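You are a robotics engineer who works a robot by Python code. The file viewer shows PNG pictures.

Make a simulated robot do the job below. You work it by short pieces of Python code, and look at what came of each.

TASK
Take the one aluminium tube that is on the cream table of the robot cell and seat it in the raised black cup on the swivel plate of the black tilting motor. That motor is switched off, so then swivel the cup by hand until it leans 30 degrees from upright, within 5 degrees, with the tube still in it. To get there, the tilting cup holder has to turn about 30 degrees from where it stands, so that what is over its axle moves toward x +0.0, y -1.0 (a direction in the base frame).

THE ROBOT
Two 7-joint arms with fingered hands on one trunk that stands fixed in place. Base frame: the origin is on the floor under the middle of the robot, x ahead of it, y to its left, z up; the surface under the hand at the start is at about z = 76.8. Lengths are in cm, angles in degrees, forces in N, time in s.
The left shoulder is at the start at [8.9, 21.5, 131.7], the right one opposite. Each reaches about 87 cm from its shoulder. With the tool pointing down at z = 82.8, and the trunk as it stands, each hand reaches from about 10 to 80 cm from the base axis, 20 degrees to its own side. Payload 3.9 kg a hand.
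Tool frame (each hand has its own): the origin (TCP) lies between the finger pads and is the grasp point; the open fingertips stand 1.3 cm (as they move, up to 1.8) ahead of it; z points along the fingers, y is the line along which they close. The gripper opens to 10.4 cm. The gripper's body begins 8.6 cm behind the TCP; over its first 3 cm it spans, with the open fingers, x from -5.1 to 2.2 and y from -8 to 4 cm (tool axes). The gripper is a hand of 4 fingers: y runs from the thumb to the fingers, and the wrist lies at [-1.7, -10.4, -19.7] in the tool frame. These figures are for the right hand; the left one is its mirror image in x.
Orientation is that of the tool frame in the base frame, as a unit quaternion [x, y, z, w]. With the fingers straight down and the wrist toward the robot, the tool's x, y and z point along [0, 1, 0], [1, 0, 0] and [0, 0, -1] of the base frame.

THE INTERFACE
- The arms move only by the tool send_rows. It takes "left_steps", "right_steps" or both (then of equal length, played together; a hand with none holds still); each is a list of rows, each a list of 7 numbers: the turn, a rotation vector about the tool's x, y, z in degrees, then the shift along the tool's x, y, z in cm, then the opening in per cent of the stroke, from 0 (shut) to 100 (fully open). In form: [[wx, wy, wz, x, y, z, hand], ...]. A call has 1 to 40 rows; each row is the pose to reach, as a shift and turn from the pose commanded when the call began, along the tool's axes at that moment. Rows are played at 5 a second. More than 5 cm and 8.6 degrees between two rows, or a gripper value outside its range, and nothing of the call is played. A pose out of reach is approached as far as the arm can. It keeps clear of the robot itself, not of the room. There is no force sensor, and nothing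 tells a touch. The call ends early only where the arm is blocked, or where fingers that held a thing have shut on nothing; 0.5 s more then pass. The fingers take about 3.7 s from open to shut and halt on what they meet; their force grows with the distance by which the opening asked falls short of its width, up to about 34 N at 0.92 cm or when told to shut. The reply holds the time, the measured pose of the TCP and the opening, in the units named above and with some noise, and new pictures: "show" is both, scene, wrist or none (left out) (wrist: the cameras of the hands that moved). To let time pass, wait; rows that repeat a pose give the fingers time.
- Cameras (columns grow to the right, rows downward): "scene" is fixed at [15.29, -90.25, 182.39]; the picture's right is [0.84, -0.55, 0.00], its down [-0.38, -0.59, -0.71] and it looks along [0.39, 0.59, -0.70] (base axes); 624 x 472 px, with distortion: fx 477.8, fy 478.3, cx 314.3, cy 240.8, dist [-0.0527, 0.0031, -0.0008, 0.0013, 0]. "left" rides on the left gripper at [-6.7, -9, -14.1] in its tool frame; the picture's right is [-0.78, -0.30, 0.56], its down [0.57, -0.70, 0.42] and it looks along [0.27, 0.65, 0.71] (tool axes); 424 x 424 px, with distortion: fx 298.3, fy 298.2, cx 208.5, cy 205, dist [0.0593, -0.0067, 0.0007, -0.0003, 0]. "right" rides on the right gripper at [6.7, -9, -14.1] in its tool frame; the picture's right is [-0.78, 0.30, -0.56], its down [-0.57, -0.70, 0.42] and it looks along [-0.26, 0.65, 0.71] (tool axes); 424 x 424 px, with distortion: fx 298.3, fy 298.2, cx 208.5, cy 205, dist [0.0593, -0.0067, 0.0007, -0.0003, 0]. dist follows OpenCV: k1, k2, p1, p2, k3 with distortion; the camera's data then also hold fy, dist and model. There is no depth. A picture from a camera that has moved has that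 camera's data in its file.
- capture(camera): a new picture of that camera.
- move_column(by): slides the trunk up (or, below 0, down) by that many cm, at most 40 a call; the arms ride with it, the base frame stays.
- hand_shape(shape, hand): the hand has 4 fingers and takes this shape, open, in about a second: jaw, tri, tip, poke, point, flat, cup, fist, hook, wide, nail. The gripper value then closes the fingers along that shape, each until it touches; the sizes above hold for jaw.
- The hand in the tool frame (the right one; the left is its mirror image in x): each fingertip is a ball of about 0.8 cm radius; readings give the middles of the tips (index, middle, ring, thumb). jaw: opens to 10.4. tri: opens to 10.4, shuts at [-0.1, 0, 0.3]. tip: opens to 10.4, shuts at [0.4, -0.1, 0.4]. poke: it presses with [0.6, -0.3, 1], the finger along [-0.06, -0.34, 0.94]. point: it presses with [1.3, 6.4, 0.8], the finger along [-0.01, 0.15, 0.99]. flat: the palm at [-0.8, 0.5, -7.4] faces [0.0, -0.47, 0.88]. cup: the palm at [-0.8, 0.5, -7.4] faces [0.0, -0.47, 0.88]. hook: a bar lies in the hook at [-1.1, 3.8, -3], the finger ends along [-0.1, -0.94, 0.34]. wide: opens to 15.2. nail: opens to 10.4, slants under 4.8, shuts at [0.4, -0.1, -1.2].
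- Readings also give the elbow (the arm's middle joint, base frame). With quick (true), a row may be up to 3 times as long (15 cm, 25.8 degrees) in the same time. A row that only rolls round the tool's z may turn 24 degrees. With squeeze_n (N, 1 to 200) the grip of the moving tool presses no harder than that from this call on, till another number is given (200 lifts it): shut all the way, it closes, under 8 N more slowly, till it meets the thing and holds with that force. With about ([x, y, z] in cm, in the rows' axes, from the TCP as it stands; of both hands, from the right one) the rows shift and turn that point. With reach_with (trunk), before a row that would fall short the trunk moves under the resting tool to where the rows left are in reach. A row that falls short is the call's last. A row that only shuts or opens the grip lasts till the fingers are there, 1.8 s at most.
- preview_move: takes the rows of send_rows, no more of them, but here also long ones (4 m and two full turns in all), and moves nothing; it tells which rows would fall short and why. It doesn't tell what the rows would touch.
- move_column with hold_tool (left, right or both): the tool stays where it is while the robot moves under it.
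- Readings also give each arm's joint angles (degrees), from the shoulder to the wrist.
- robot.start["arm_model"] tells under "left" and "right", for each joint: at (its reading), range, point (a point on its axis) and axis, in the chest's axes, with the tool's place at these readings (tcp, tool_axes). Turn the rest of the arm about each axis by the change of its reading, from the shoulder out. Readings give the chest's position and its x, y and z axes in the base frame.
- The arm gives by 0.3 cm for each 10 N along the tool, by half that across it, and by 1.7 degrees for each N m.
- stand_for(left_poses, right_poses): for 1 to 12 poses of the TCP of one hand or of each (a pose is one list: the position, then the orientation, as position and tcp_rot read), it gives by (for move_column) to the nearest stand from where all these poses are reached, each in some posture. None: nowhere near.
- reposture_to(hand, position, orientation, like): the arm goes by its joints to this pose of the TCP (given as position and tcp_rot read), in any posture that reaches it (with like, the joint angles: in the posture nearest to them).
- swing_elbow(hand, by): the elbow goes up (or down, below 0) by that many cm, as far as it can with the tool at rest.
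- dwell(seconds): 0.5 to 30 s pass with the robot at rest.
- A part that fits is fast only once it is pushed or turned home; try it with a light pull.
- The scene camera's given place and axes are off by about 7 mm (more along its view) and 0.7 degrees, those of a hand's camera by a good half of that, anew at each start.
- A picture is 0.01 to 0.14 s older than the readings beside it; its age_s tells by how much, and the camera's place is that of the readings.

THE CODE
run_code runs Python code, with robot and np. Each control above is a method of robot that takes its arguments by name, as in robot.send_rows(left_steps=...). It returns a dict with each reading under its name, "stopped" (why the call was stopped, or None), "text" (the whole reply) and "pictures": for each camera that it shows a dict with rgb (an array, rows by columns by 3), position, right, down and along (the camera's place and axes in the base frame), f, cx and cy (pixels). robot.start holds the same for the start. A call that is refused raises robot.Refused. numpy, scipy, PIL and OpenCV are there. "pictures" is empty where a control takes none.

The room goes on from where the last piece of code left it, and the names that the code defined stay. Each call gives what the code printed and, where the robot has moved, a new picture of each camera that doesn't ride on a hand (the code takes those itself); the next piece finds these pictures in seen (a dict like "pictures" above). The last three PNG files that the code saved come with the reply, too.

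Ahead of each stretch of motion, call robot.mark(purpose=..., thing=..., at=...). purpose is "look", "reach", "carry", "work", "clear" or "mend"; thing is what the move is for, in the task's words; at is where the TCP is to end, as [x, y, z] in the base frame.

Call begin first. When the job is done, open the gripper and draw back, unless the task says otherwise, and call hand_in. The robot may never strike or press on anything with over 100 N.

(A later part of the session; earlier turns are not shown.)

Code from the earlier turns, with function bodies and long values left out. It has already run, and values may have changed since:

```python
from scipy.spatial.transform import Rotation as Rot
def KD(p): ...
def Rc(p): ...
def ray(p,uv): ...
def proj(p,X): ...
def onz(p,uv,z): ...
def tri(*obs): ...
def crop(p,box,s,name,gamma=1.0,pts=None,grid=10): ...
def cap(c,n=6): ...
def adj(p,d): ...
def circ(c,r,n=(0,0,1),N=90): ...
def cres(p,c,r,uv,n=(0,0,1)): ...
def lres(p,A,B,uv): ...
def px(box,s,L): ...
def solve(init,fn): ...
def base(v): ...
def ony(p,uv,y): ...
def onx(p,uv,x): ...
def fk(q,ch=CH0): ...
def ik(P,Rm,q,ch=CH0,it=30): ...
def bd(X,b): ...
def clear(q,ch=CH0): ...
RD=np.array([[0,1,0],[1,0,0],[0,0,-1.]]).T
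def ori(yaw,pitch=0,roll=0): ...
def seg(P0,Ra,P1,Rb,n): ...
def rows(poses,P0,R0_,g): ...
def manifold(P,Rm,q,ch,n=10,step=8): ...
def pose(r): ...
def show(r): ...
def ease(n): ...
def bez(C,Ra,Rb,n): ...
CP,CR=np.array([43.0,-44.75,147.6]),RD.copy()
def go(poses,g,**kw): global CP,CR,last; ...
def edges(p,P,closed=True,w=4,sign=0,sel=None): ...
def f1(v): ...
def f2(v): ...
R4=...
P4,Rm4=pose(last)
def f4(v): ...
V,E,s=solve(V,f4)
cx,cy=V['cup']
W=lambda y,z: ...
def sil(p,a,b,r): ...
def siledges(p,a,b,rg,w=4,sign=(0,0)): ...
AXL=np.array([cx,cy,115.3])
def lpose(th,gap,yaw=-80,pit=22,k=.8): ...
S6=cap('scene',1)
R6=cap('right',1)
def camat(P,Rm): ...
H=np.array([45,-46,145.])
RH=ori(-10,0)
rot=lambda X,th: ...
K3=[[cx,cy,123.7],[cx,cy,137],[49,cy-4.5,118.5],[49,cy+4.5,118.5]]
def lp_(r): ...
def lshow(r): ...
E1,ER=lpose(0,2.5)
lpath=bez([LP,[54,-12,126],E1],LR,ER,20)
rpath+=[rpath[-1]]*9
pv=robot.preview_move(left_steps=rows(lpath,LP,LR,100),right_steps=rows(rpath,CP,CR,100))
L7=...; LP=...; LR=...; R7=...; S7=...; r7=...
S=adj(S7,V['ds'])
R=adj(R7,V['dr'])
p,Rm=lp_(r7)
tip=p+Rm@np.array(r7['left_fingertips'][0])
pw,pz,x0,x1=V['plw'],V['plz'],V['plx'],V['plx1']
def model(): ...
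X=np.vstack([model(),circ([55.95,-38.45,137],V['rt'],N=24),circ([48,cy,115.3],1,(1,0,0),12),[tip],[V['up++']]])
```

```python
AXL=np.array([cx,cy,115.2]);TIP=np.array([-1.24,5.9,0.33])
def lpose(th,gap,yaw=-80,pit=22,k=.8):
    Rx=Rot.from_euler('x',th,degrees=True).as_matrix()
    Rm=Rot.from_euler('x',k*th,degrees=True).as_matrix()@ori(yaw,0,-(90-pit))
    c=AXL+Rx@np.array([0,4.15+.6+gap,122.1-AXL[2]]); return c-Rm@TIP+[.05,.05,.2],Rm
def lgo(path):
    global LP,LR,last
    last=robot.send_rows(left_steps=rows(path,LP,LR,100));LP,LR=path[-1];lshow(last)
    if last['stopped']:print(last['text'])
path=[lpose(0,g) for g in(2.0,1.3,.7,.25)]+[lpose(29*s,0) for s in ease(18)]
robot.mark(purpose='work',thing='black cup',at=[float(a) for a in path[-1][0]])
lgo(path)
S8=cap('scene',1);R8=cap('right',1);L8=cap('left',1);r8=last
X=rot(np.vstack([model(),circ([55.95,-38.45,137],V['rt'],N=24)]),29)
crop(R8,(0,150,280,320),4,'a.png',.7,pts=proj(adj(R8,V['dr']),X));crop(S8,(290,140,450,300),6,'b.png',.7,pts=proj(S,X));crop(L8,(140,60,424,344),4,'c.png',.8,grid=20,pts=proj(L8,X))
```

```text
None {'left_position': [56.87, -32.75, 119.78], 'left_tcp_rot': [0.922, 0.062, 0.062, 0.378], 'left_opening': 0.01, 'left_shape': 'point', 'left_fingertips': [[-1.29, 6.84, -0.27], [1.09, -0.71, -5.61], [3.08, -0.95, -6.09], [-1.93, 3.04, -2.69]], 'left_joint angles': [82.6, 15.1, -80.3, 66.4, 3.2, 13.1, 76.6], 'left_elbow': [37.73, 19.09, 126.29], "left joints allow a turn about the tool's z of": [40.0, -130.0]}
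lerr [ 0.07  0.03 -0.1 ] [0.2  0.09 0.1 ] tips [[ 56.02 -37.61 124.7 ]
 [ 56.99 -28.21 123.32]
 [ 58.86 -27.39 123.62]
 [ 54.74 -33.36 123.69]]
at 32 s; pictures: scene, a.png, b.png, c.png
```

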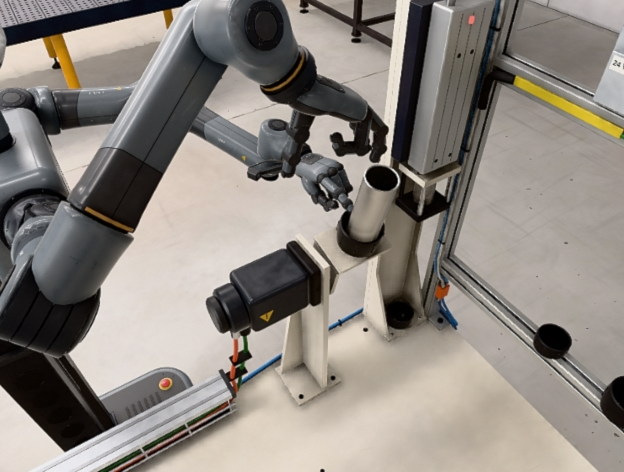

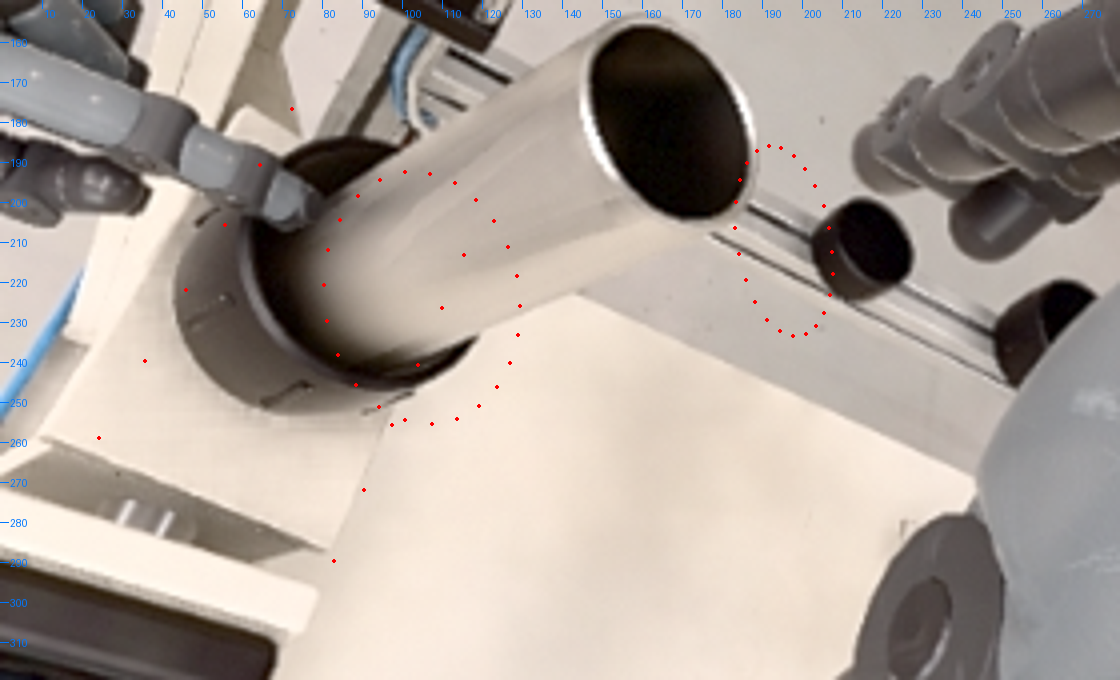

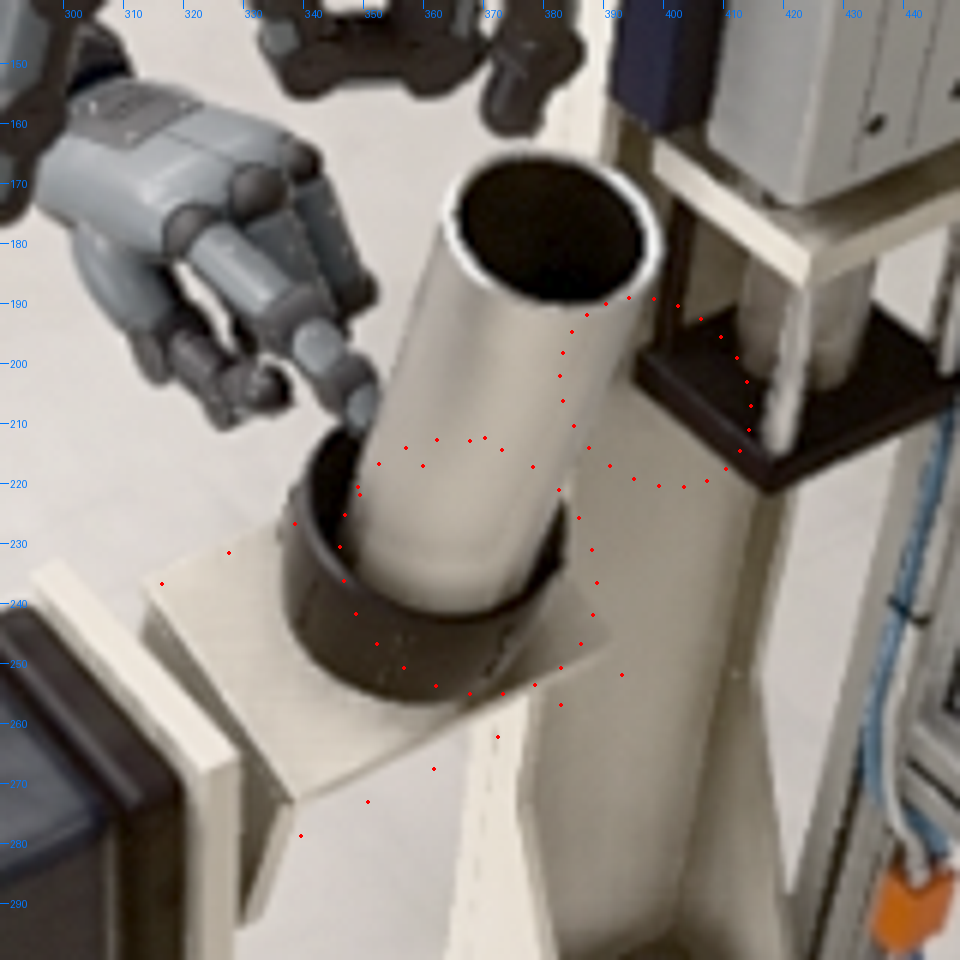

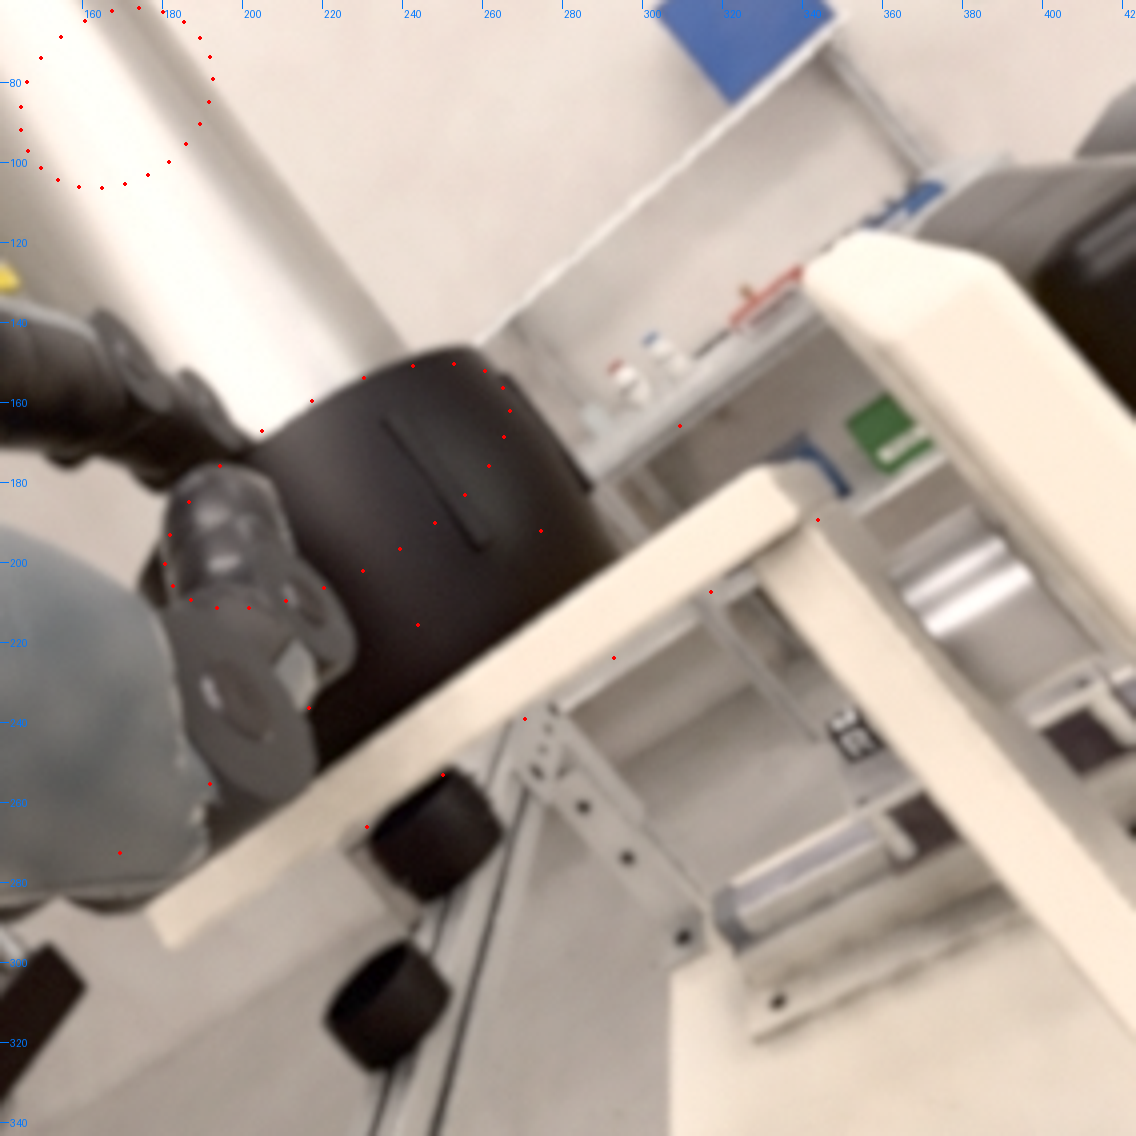

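```python
R=adj(R8,V['dr'])
cR=px((0,150),4,[(38,437),(326,552)]);cS=px((290,140),6,[(138,583),(294,801),(612,640)])
def fitang(Rp,cR,cS,th0):
    C=np.array([[x0,cy+pw,pz],[x0,cy-pw,pz],[x1,cy-pw,pz]])
    oR=np.array(px((0,110),5,[(2,739),(398,869)]))-proj(adj(R7,V['dr']),C[:2])
    f=lambda v:[proj(Rp,rot(C[:2],v['th']))+oR-cR,proj(S,rot(C,v['th']))-cS]
    v,e,s=solve(dict(th=th0),f);print(v,e,s.fun);return v['th']
th=fitang(R,cR,cS,14.)
def fittube(Sp,Rp,th,g,selR=None,selS=None):
    n=Rot.from_euler('x',th,degrees=True).apply([0,0,1]);Ra=adj(Rp,V['dr']);c=g
    for w in(6,3):
        eR=edges(Rp,proj(Ra,circ(c,V['rt'],n,30)),sign=1,w=w,sel=selR);eS=edges(Sp,proj(S,circ(c,V['rt'],n,30)),sign=1,w=w*.6,sel=selS)
        v,e,s=solve(dict(c=c,n=n[:2]/n[2]),lambda v:[cres(Ra,v['c'],V['rt'],eR,[*v['n'],1]),cres(S,v['c'],V['rt'],eS,[*v['n'],1])]);c=v['c'];n=np.r_[v['n'],1]
    print('top',c,'in cup frame',rot(c,-th)-[cx,cy,0],'lean',np.degrees(np.arctan(v['n'])),s.cost);return c
c=fittube(S8,R8,th,tri((S,(381.5,177)),(R,(166.5,180)))[0])
X=rot(model(),th)
crop(R8,(0,140,140,300),7,'a.png',.6,pts=proj(R,X));crop(S8,(290,150,400,300),7,'b.png',.6,pts=proj(S,X))
p,Rm=lp_(r8)
for nm,a,b in(('pip',(339,191),(37,182)),('dip',(347,202),(60,194)),('tip',(351,209),(73,201))):
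    X,e=tri((S,a),(R,b));print(nm,X,e,Rm.T@(X-p),rot(X,-th)-[cx,cy,0])
```

```text
{'th': np.float64(12.85453998664867)} {'th': np.float64(1.0861095608985094)} [ 0.99 -0.51  1.37 -0.11  0.23 -0.79  0.12 -1.22  1.16 -1.1 ]
top [ 56.01 -44.21 136.33] in cup frame [  0.05  -1.13 137.13] lean [  1.93 -14.39] 4.129494164919298
pip [ 55.39 -33.5  126.61] [np.float64(0.22), np.float64(0.22)] [-1.12  5.24 -4.55] [ -0.57   7.14 125.27]
dip [ 55.62 -35.93 125.62] [np.float64(0.13), np.float64(0.13)] [-1.35  6.28 -2.14] [ -0.34   4.55 124.85]
tip [ 55.6  -37.44 125.12] [np.float64(0.01), np.float64(0.01)] [-1.65  6.99 -0.75] [ -0.36   2.97 124.7 ]
at 32 s; pictures: a.png, b.png
```

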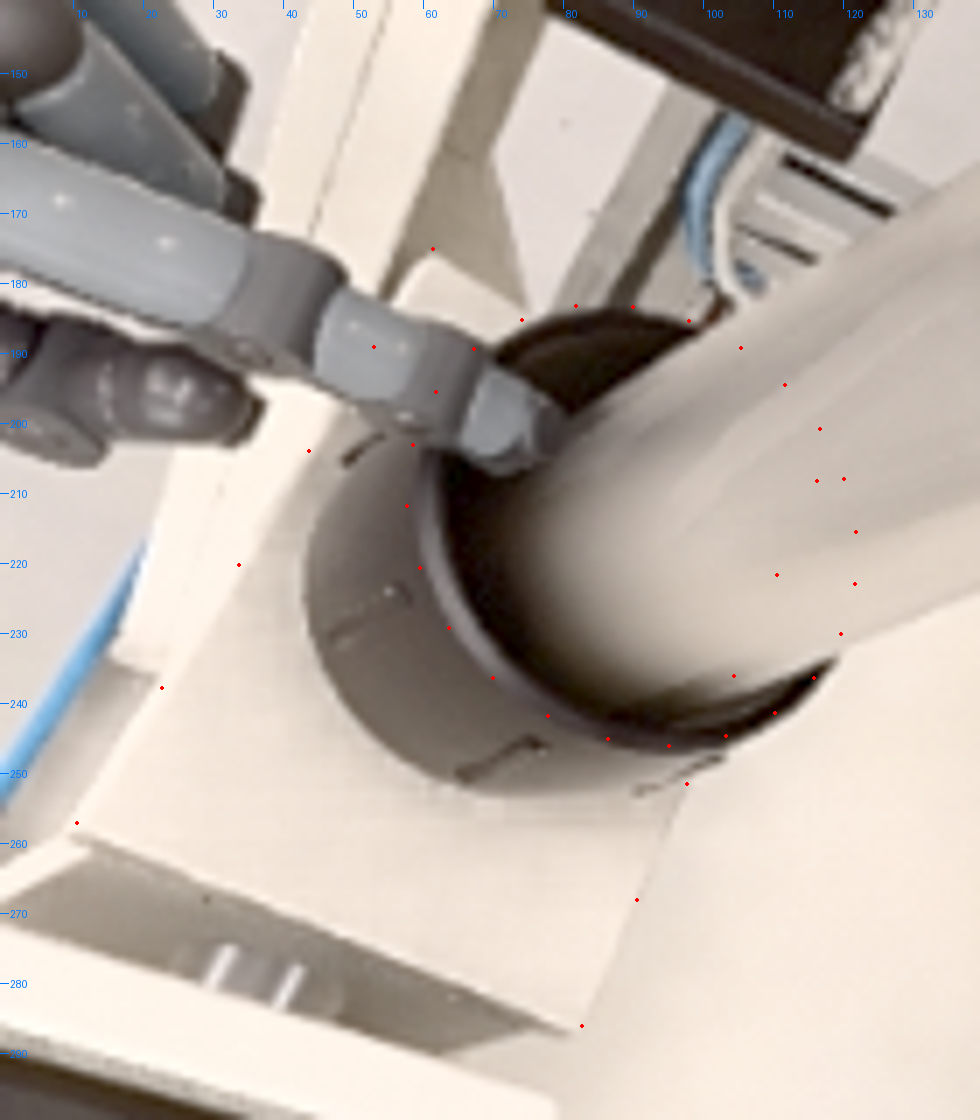

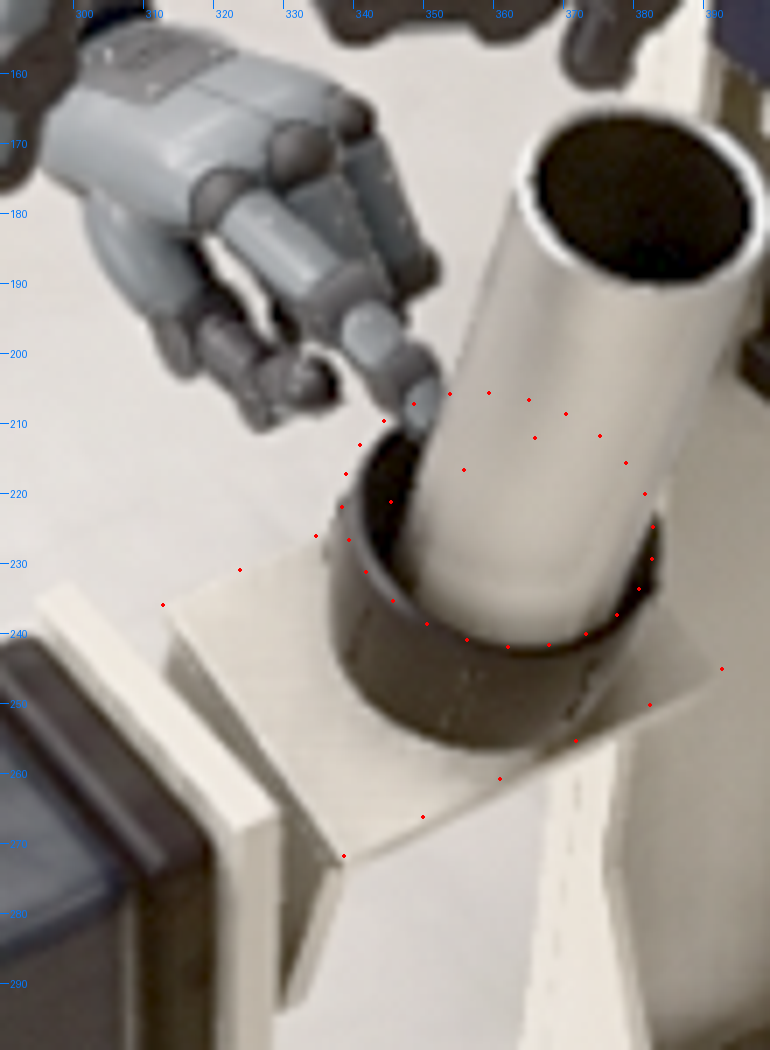

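```python
def cpose(th,gap,pit=10,h=120.9,yaw=-84):
    Rx=Rot.from_euler('x',th,degrees=True).as_matrix()
    Rm=Rx@ori(yaw,0,-(90-pit))
    c=AXL+Rx@np.array([0,4.05+1.2+gap,h-AXL[2]]); return c-Rm@np.array([.2,0,0])+[0,0,.1],Rm
def lgo(path,g):
    global LP,LR,last
    last=robot.send_rows(left_steps=rows(path,LP,LR,g));LP,LR=path[-1];lshow(last)
    if last['stopped']:print(last['text'])
E1,ER=cpose(13,4.5,pit=18)
robot.mark(purpose='mend',thing='black cup',at=[float(a) for a in cpose(13,0)[0]])
path=bez([LP,LP+[0,1.0,1.2],E1],LR,ER,7);print(np.array([p for p,_ in path]))
lgo(path,100)
S9=cap('scene',1);R9=cap('right',1)
X=rot(model(),13)
crop(R9,(0,140,200,300),5,'a.png',.6,pts=proj(adj(R9,V['dr']),X));crop(S9,(290,150,410,300),6,'b.png',.6,pts=proj(S,X))
c=fittube(S9,R9,13,c)
```

```text
[[ 56.79 -32.58 120.13]
 [ 56.72 -32.19 120.59]
 [ 56.57 -31.67 121.19]
 [ 56.34 -31.11 121.82]
 [ 56.09 -30.6  122.4 ]
 [ 55.88 -30.22 122.82]
 [ 55.76 -30.02 123.04]]
None {'left_position': [55.71, -30.04, 122.93], 'left_tcp_rot': [0.869, 0.04, 0.034, 0.491], 'left_opening': 9.62, 'left_shape': 'point', 'left_fingertips': [[-1.31, 6.33, 0.02], [1.09, -0.71, -5.61], [3.08, -0.95, -6.09], [-1.93, 3.04, -2.69]], 'left_joint angles': [69.4, 15.7, -67.0, 71.3, 2.3, 19.9, 66.6], 'left_elbow': [36.16, 21.18, 120.63], "left joints allow a turn about the tool's z of": [60.0, -110.0]}
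lerr [-0.05 -0.02 -0.11] [0.05 0.22 0.07] tips [[ 54.64 -33.45 128.32]
 [ 56.22 -24.79 125.23]
 [ 58.14 -24.05 125.31]
 [ 53.64 -29.51 126.88]]
top [ 55.95 -44.2  136.32] in cup frame [ -0.01  -1.07 137.13] lean [  2.16 -14.6 ] 5.797066350577445
at 35 s; pictures: scene, a.png, b.png
```

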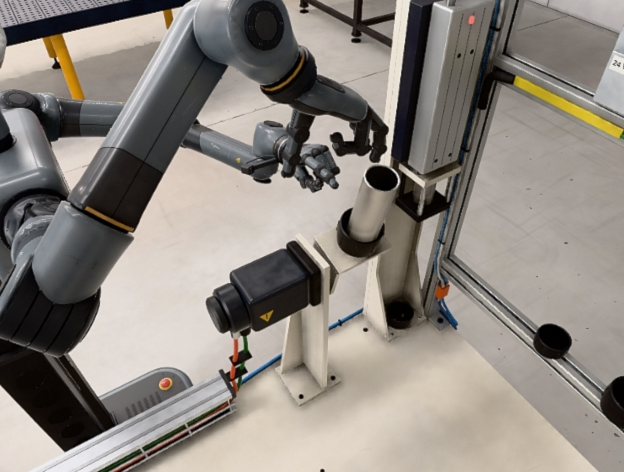

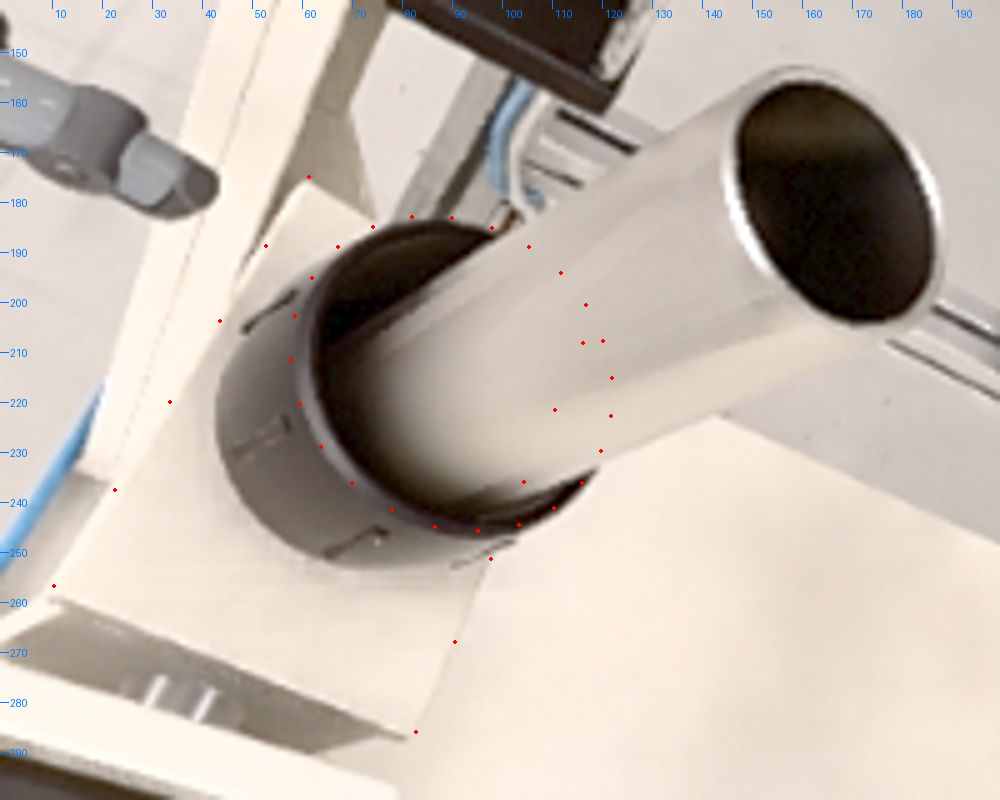

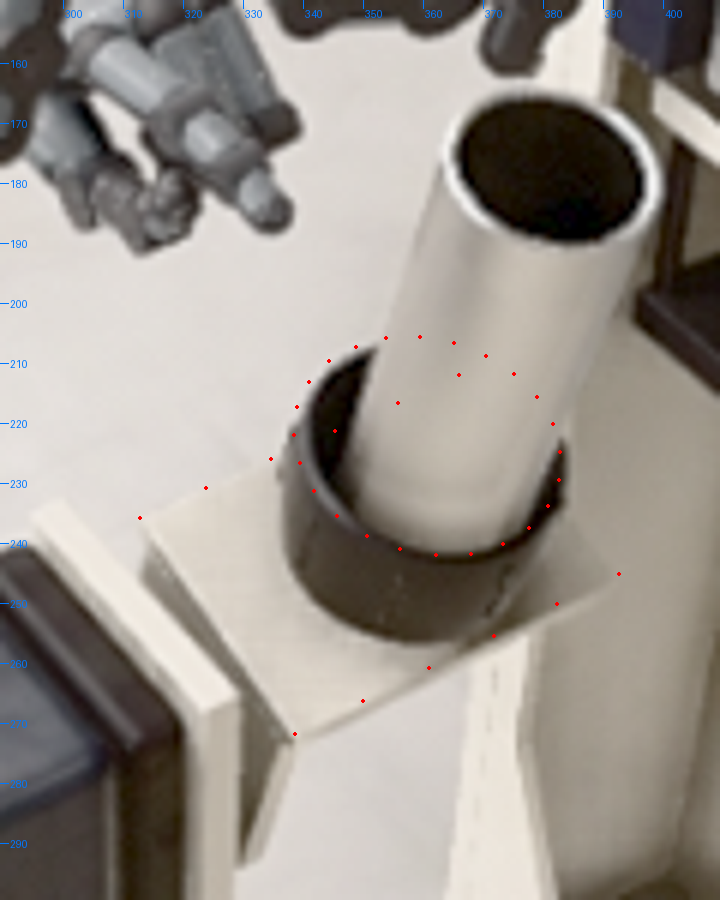

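```python
r=robot.hand_shape(shape='jaw',hand='left');lshow(r)
E2,ER2=cpose(14,1.0)
lgo(bez([LP,E2],LR,ER2,18),0)
S10=cap('scene',1);R10=cap('right',1);L10=cap('left',1)
p,Rm=lp_(last);print(rot(p+np.array(last['left_fingertips'])@Rm.T,-14)-[cx,cy,0])
X=rot(model(),14)
crop(R10,(0,140,200,300),5,'a.png',.6,pts=proj(adj(R10,V['dr']),X));crop(L10,(100,60,424,384),3,'b.png',.7,grid=50)
```

```text
None {'left_position': [55.69, -30.04, 122.92], 'left_tcp_rot': [0.869, 0.039, 0.033, 0.491], 'left_opening': 9.21, 'left_shape': 'jaw', 'left_fingertips': [[-1.21, 5.52, 0.44], [1.13, 5.04, 0.37], [3.44, 5.22, 0.27], [-0.12, -5.64, 0.34]], 'left_joint angles': [69.5, 15.7, -67.0, 71.2, 2.3, 19.9, 66.6], 'left_elbow': [36.13, 21.24, 120.42]}
lerr [-0.07 -0.02 -0.12] [ 0.05  0.26 -0.09] tips [[ 54.72 -33.37 127.4 ]
 [ 57.03 -32.83 127.07]
 [ 59.32 -32.61 127.32]
 [ 55.4  -27.44 117.91]]
None {'left_position': [55.78, -33.54, 122.34], 'left_tcp_rot': [0.839, 0.036, 0.038, 0.542], 'left_opening': 0.0, 'left_shape': 'jaw', 'left_fingertips': [[-0.7, 0.37, 0.44], [1.12, 0.24, 0.38], [2.96, 0.42, 0.06], [-0.06, -0.67, 0.35]], 'left_joint angles': [65.5, 5.0, -62.0, 61.7, 3.5, 24.7, 57.1], 'left_elbow': [34.59, 16.63, 117.62], "left joints allow a turn about the tool's z of": [50.0, -50.0]}
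lerr [0.02 0.02 0.  ] [0.27 0.06 0.01] tips [[ 55.14 -34.16 122.48]
 [ 56.94 -33.87 122.43]
 [ 58.74 -33.47 122.77]
 [ 55.74 -33.59 121.58]]
[[ -0.83   5.7  121.28]
 [  0.97   5.97 121.16]
 [  2.77   6.45 121.4 ]
 [ -0.22   6.04 120.27]]
at 42 s; pictures: scene, a.png, b.png
```

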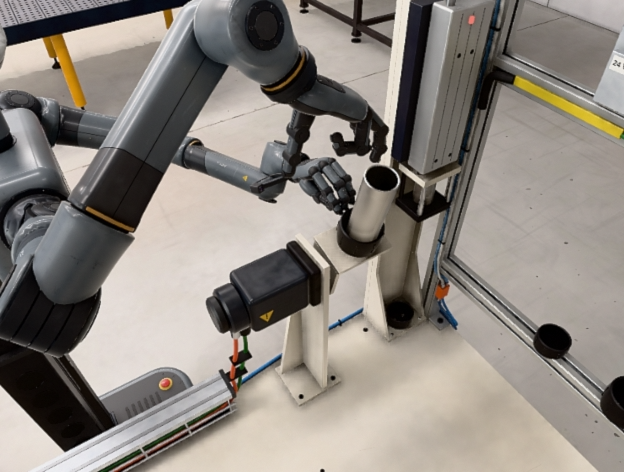

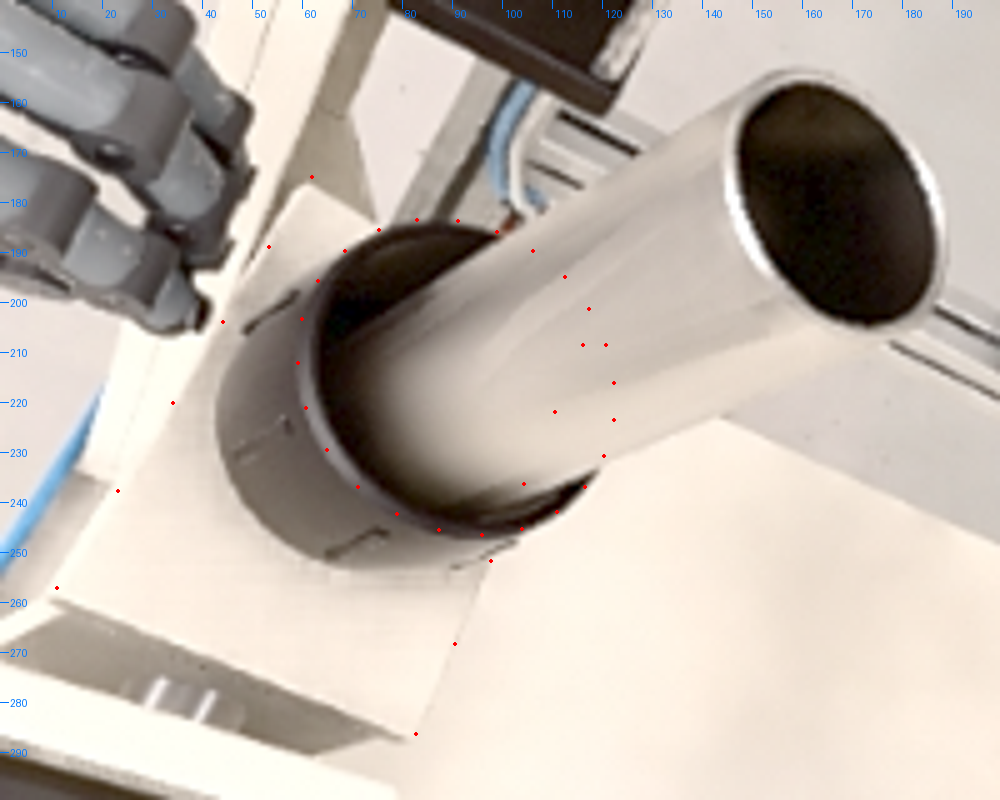

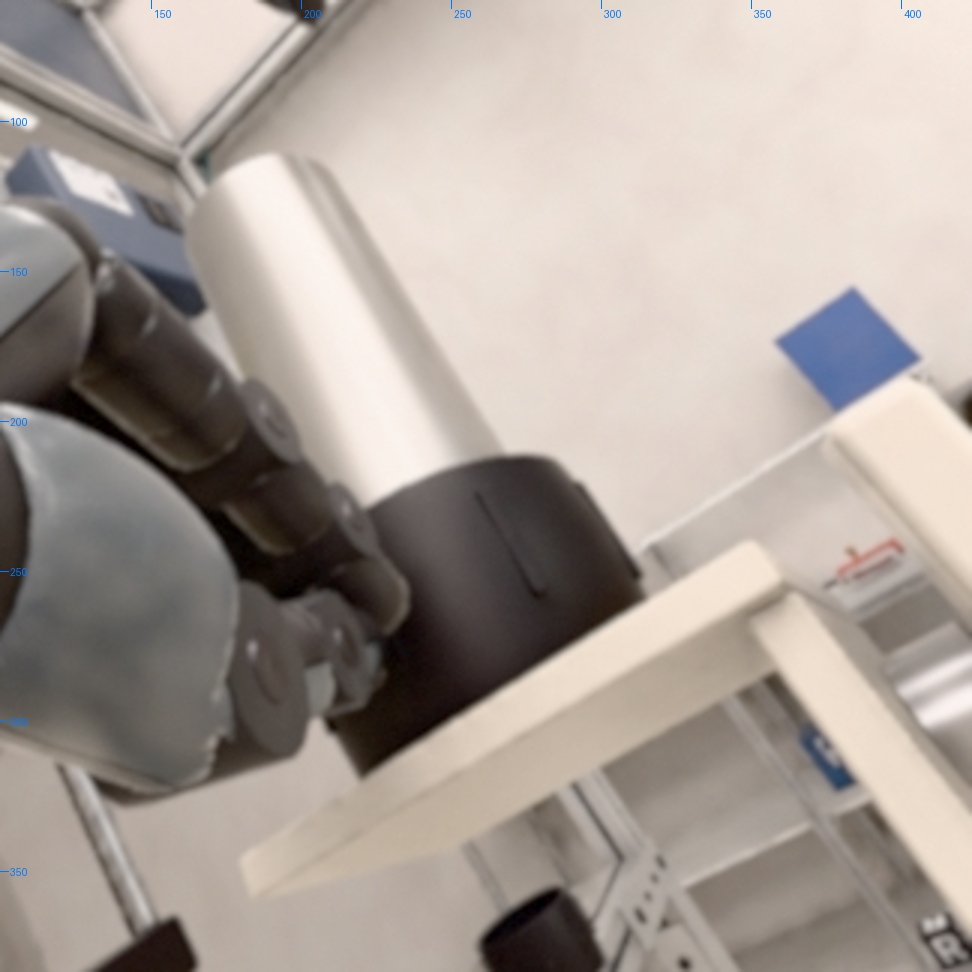

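```python
path=[cpose(14,.6,h=121.0),cpose(14,.2,h=121.1),cpose(14,-.2,h=121.1)]+[cpose(14+15.5*s,-.2,h=121.1) for s in ease(13)]
robot.mark(purpose='work',thing='black cup',at=[float(a) for a in path[-1][0]])
lgo(path,0)
S11=cap('scene',1);R11=cap('right',1);L11=cap('left',1)
X=rot(np.vstack([model(),circ([55.95,cy-.6,137.1],V['rt'],N=24)]),29.5)
crop(R11,(0,150,280,320),4,'a.png',.7,pts=proj(adj(R11,V['dr']),X));crop(S11,(290,150,450,310),6,'b.png',.7,pts=proj(S,X));crop(L11,(100,60,424,384),3,'c.png',.7,grid=50)
```

```text
None {'left_position': [55.69, -35.81, 123.15], 'left_tcp_rot': [0.903, 0.032, 0.043, 0.427], 'left_opening': 0.4, 'left_shape': 'jaw', 'left_fingertips': [[-0.63, -0.46, -0.09], [1.13, -0.12, 0.09], [3.02, 0.33, 0.06], [0.3, -1.26, 0.12]], 'left_joint angles': [83.3, 7.5, -76.1, 57.1, 5.1, 19.9, 73.8], 'left_elbow': [36.74, 15.02, 125.7], "left joints allow a turn about the tool's z of": [30.0, -110.0]}
lerr [-0.07  0.94  0.24] [-0.12  0.06  0.19] tips [[ 55.04 -35.51 122.82]
 [ 56.82 -35.7  123.06]
 [ 58.71 -35.78 123.52]
 [ 55.97 -35.08 122.11]]
at 46 s; pictures: scene, a.png, b.png, c.png
```

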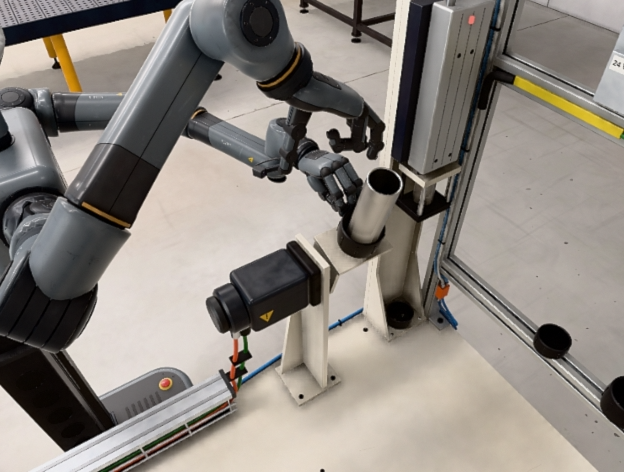

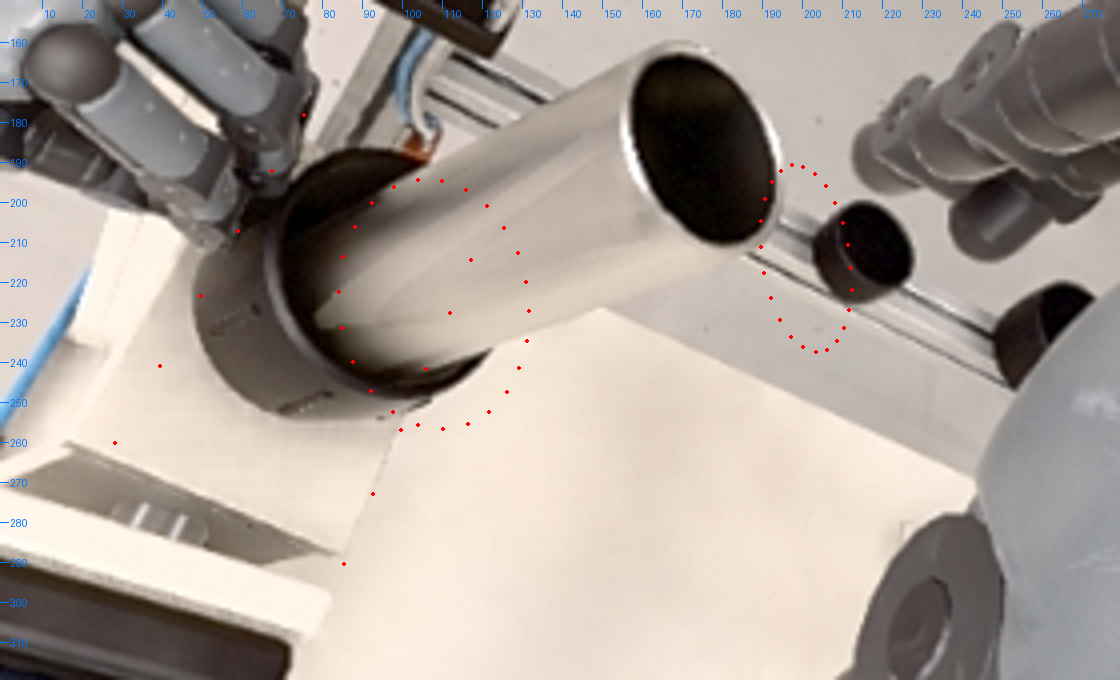

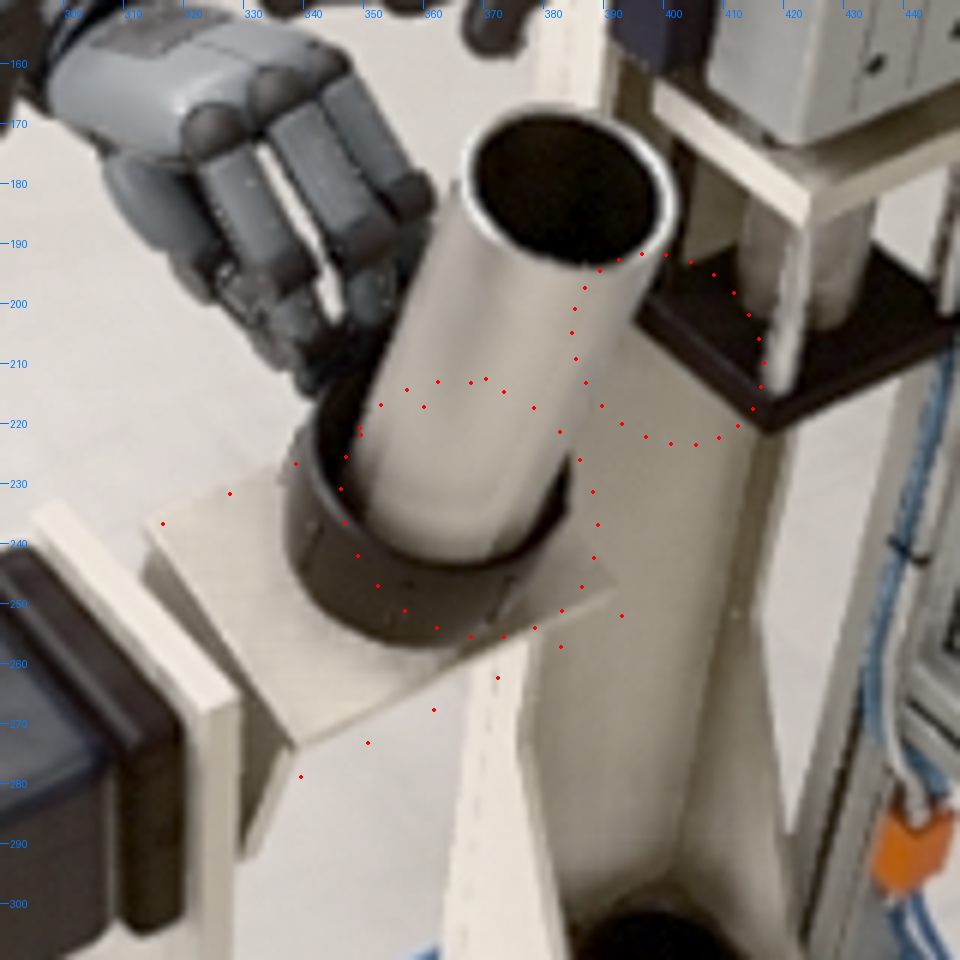

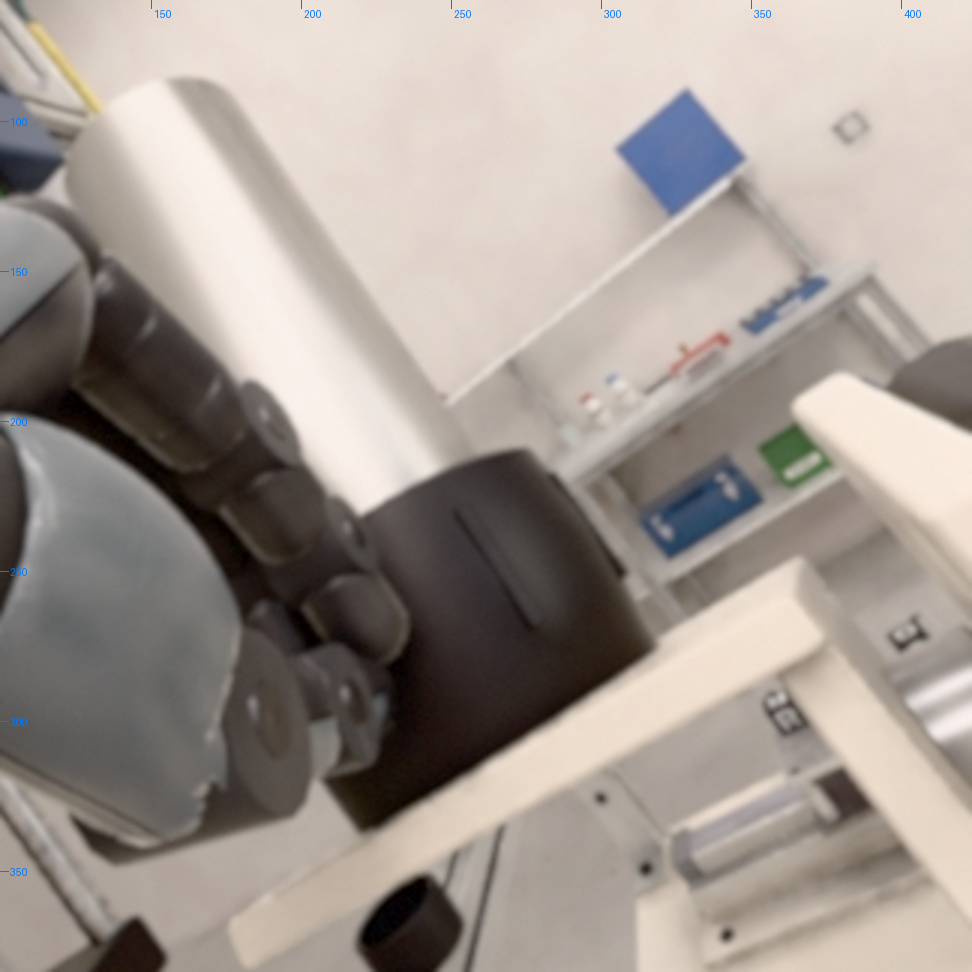

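```python
print(last['chest position'],last['chest axes'],last['right_position'])
def tubeang(c): return np.degrees(np.arctan2(-(c[1]-cy),c[2]-AXL[2]))
R=adj(R11,V['dr']);print(tubeang(c))
c=fittube(S11,R11,16,rot(c,2));print(tubeang(c))
th=fitang(R,px((0,150),4,[(62,441),(336,555)]),px((290,150),6,[(141,521),(296,748),(616,586)]),16.)
CT=rot([cx,cy+4.5,121.6],16);LP0=LP.copy()
push=lambda d:(LP0+rot(CT,d)-CT,LR)
lgo([push(5*s) for s in ease(6)],0)
S12=cap('scene',1);R12=cap('right',1)
c=fittube(S12,R12,20,rot(c,4));print(tubeang(c))
X=rot(np.vstack([model(),circ([55.95,cy-.6,137.1],V['rt'],N=24)]),21)
crop(R12,(0,150,280,320),4,'a.png',.7,pts=proj(adj(R12,V['dr']),X));crop(S12,(290,150,450,310),6,'b.png',.7,pts=proj(S,X))
```

```text
[0.03, 0.51, 128.79] [[1.0, 0.0003, 0.0008], [-0.0003, 1.0, -0.0037], [-0.0008, 0.0037, 1.0]] [44.81, -45.5, 145.21]
15.797374823012271
top [ 55.99 -44.92 136.12] in cup frame [  0.02  -0.68 137.16] lean [  2.28 -16.35] 4.246774185383679
17.76111890081639
{'th': np.float64(15.332514711440632)} {'th': np.float64(1.0359792758728654)} [ 0.71 -0.09  1.83  0.62  0.26 -0.46  0.04 -1.24  0.68 -0.99]
None {'left_position': [55.84, -36.43, 123.42], 'left_tcp_rot': [0.903, 0.033, 0.043, 0.427], 'left_opening': 0.51, 'left_shape': 'jaw', 'left_fingertips': [[-0.63, -0.46, -0.09], [1.13, -0.12, 0.09], [3.01, 0.42, 0.12], [0.27, -1.28, 0.11]], 'left_joint angles': [84.0, 6.2, -76.3, 55.5, 5.6, 19.9, 74.0], 'left_elbow': [36.4, 14.44, 126.22], "left joints allow a turn about the tool's z of": [20.0, -110.0]}
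lerr [0.08 0.97 0.31] [-0.13  0.1   0.3 ] tips [[ 55.19 -36.13 123.09]
 [ 56.97 -36.31 123.33]
 [ 58.85 -36.5  123.82]
 [ 56.09 -35.68 122.37]]
top [ 55.76 -46.73 135.75] in cup frame [ -0.2   -0.97 137.42] lean [  2.31 -22.33] 8.693185565972723
22.499727923144576
at 50 s; pictures: scene, a.png, b.png
```

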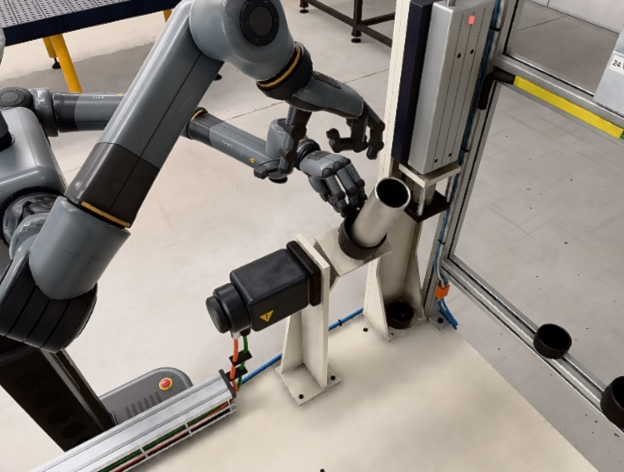

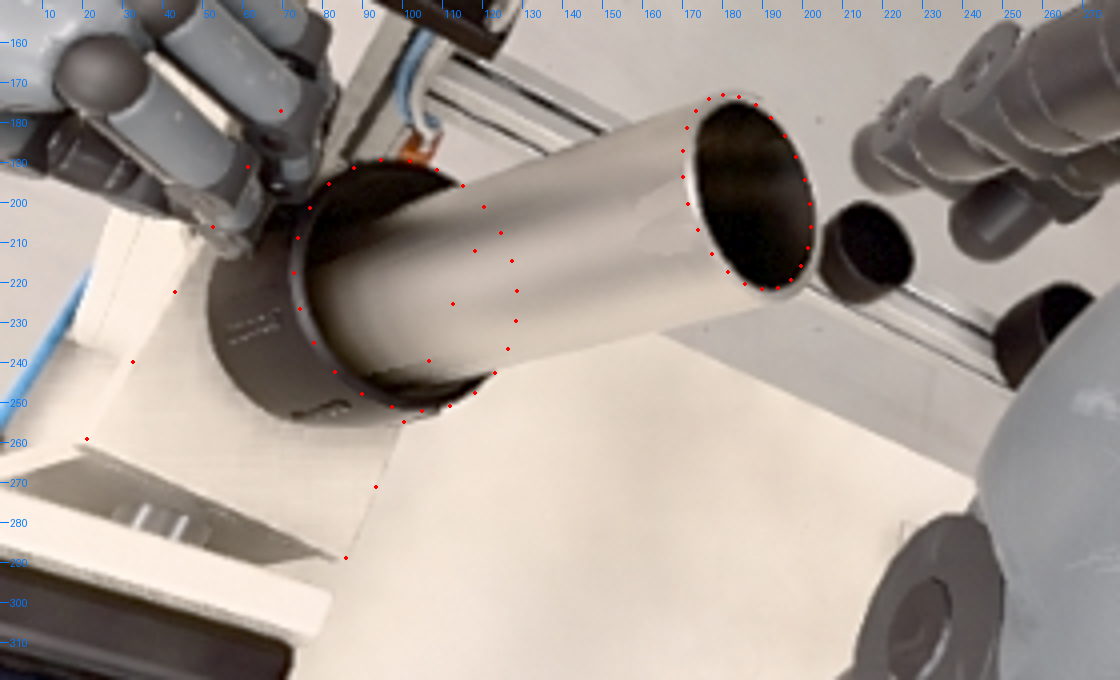

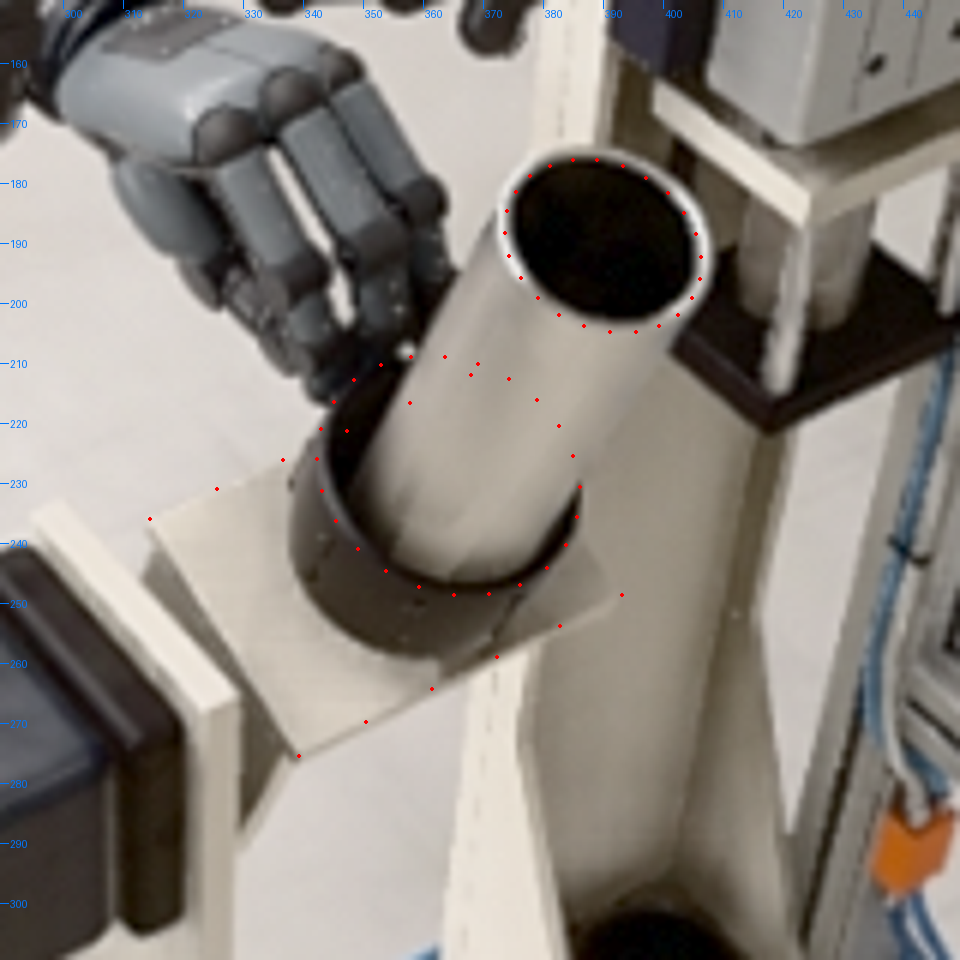

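```python
robot.mark(purpose='work',thing='black cup',at=[float(a) for a in push(14.8)[0]])
lgo([push(5+9.8*s) for s in ease(10)],0)
S13=cap('scene',1);R13=cap('right',1)
c=fittube(S13,R13,30,rot(c,9.5),selR=lambda q:q[0]<203 or q[1]>228);print(tubeang(c))
X=rot(np.vstack([model(),circ([55.95,cy-.6,137.1],V['rt'],N=24)]),30)
crop(R13,(0,150,280,320),4,'a.png',.7,pts=proj(adj(R13,V['dr']),X));crop(S13,(290,150,450,310),6,'b.png',.7,pts=proj(S,X))
```

```text
None {'left_position': [55.66, -37.69, 123.56], 'left_tcp_rot': [0.904, 0.032, 0.041, 0.425], 'left_opening': 0.0, 'left_shape': 'jaw', 'left_fingertips': [[-0.61, -0.31, 0.16], [1.06, 0.12, 0.27], [3.01, 0.42, 0.12], [0.35, -0.61, 0.08]], 'left_joint angles': [85.6, 3.5, -76.9, 51.7, 6.6, 20.7, 74.3], 'left_elbow': [36.25, 12.76, 126.22], "left joints allow a turn about the tool's z of": [20.0, -100.0]}
lerr [-0.1   1.03  0.24] [0.13 0.27 0.1 ] tips [[ 55.06 -37.67 123.19]
 [ 56.74 -37.87 123.53]
 [ 58.68 -37.77 123.95]
 [ 56.   -37.33 123.06]]
top [ 55.45 -50.28 134.45] in cup frame [ -0.52  -0.82 137.9 ] lean [  2.92 -28.91] 35.00464705060513
32.06264809234829
at 53 s; pictures: scene, a.png, b.png
```

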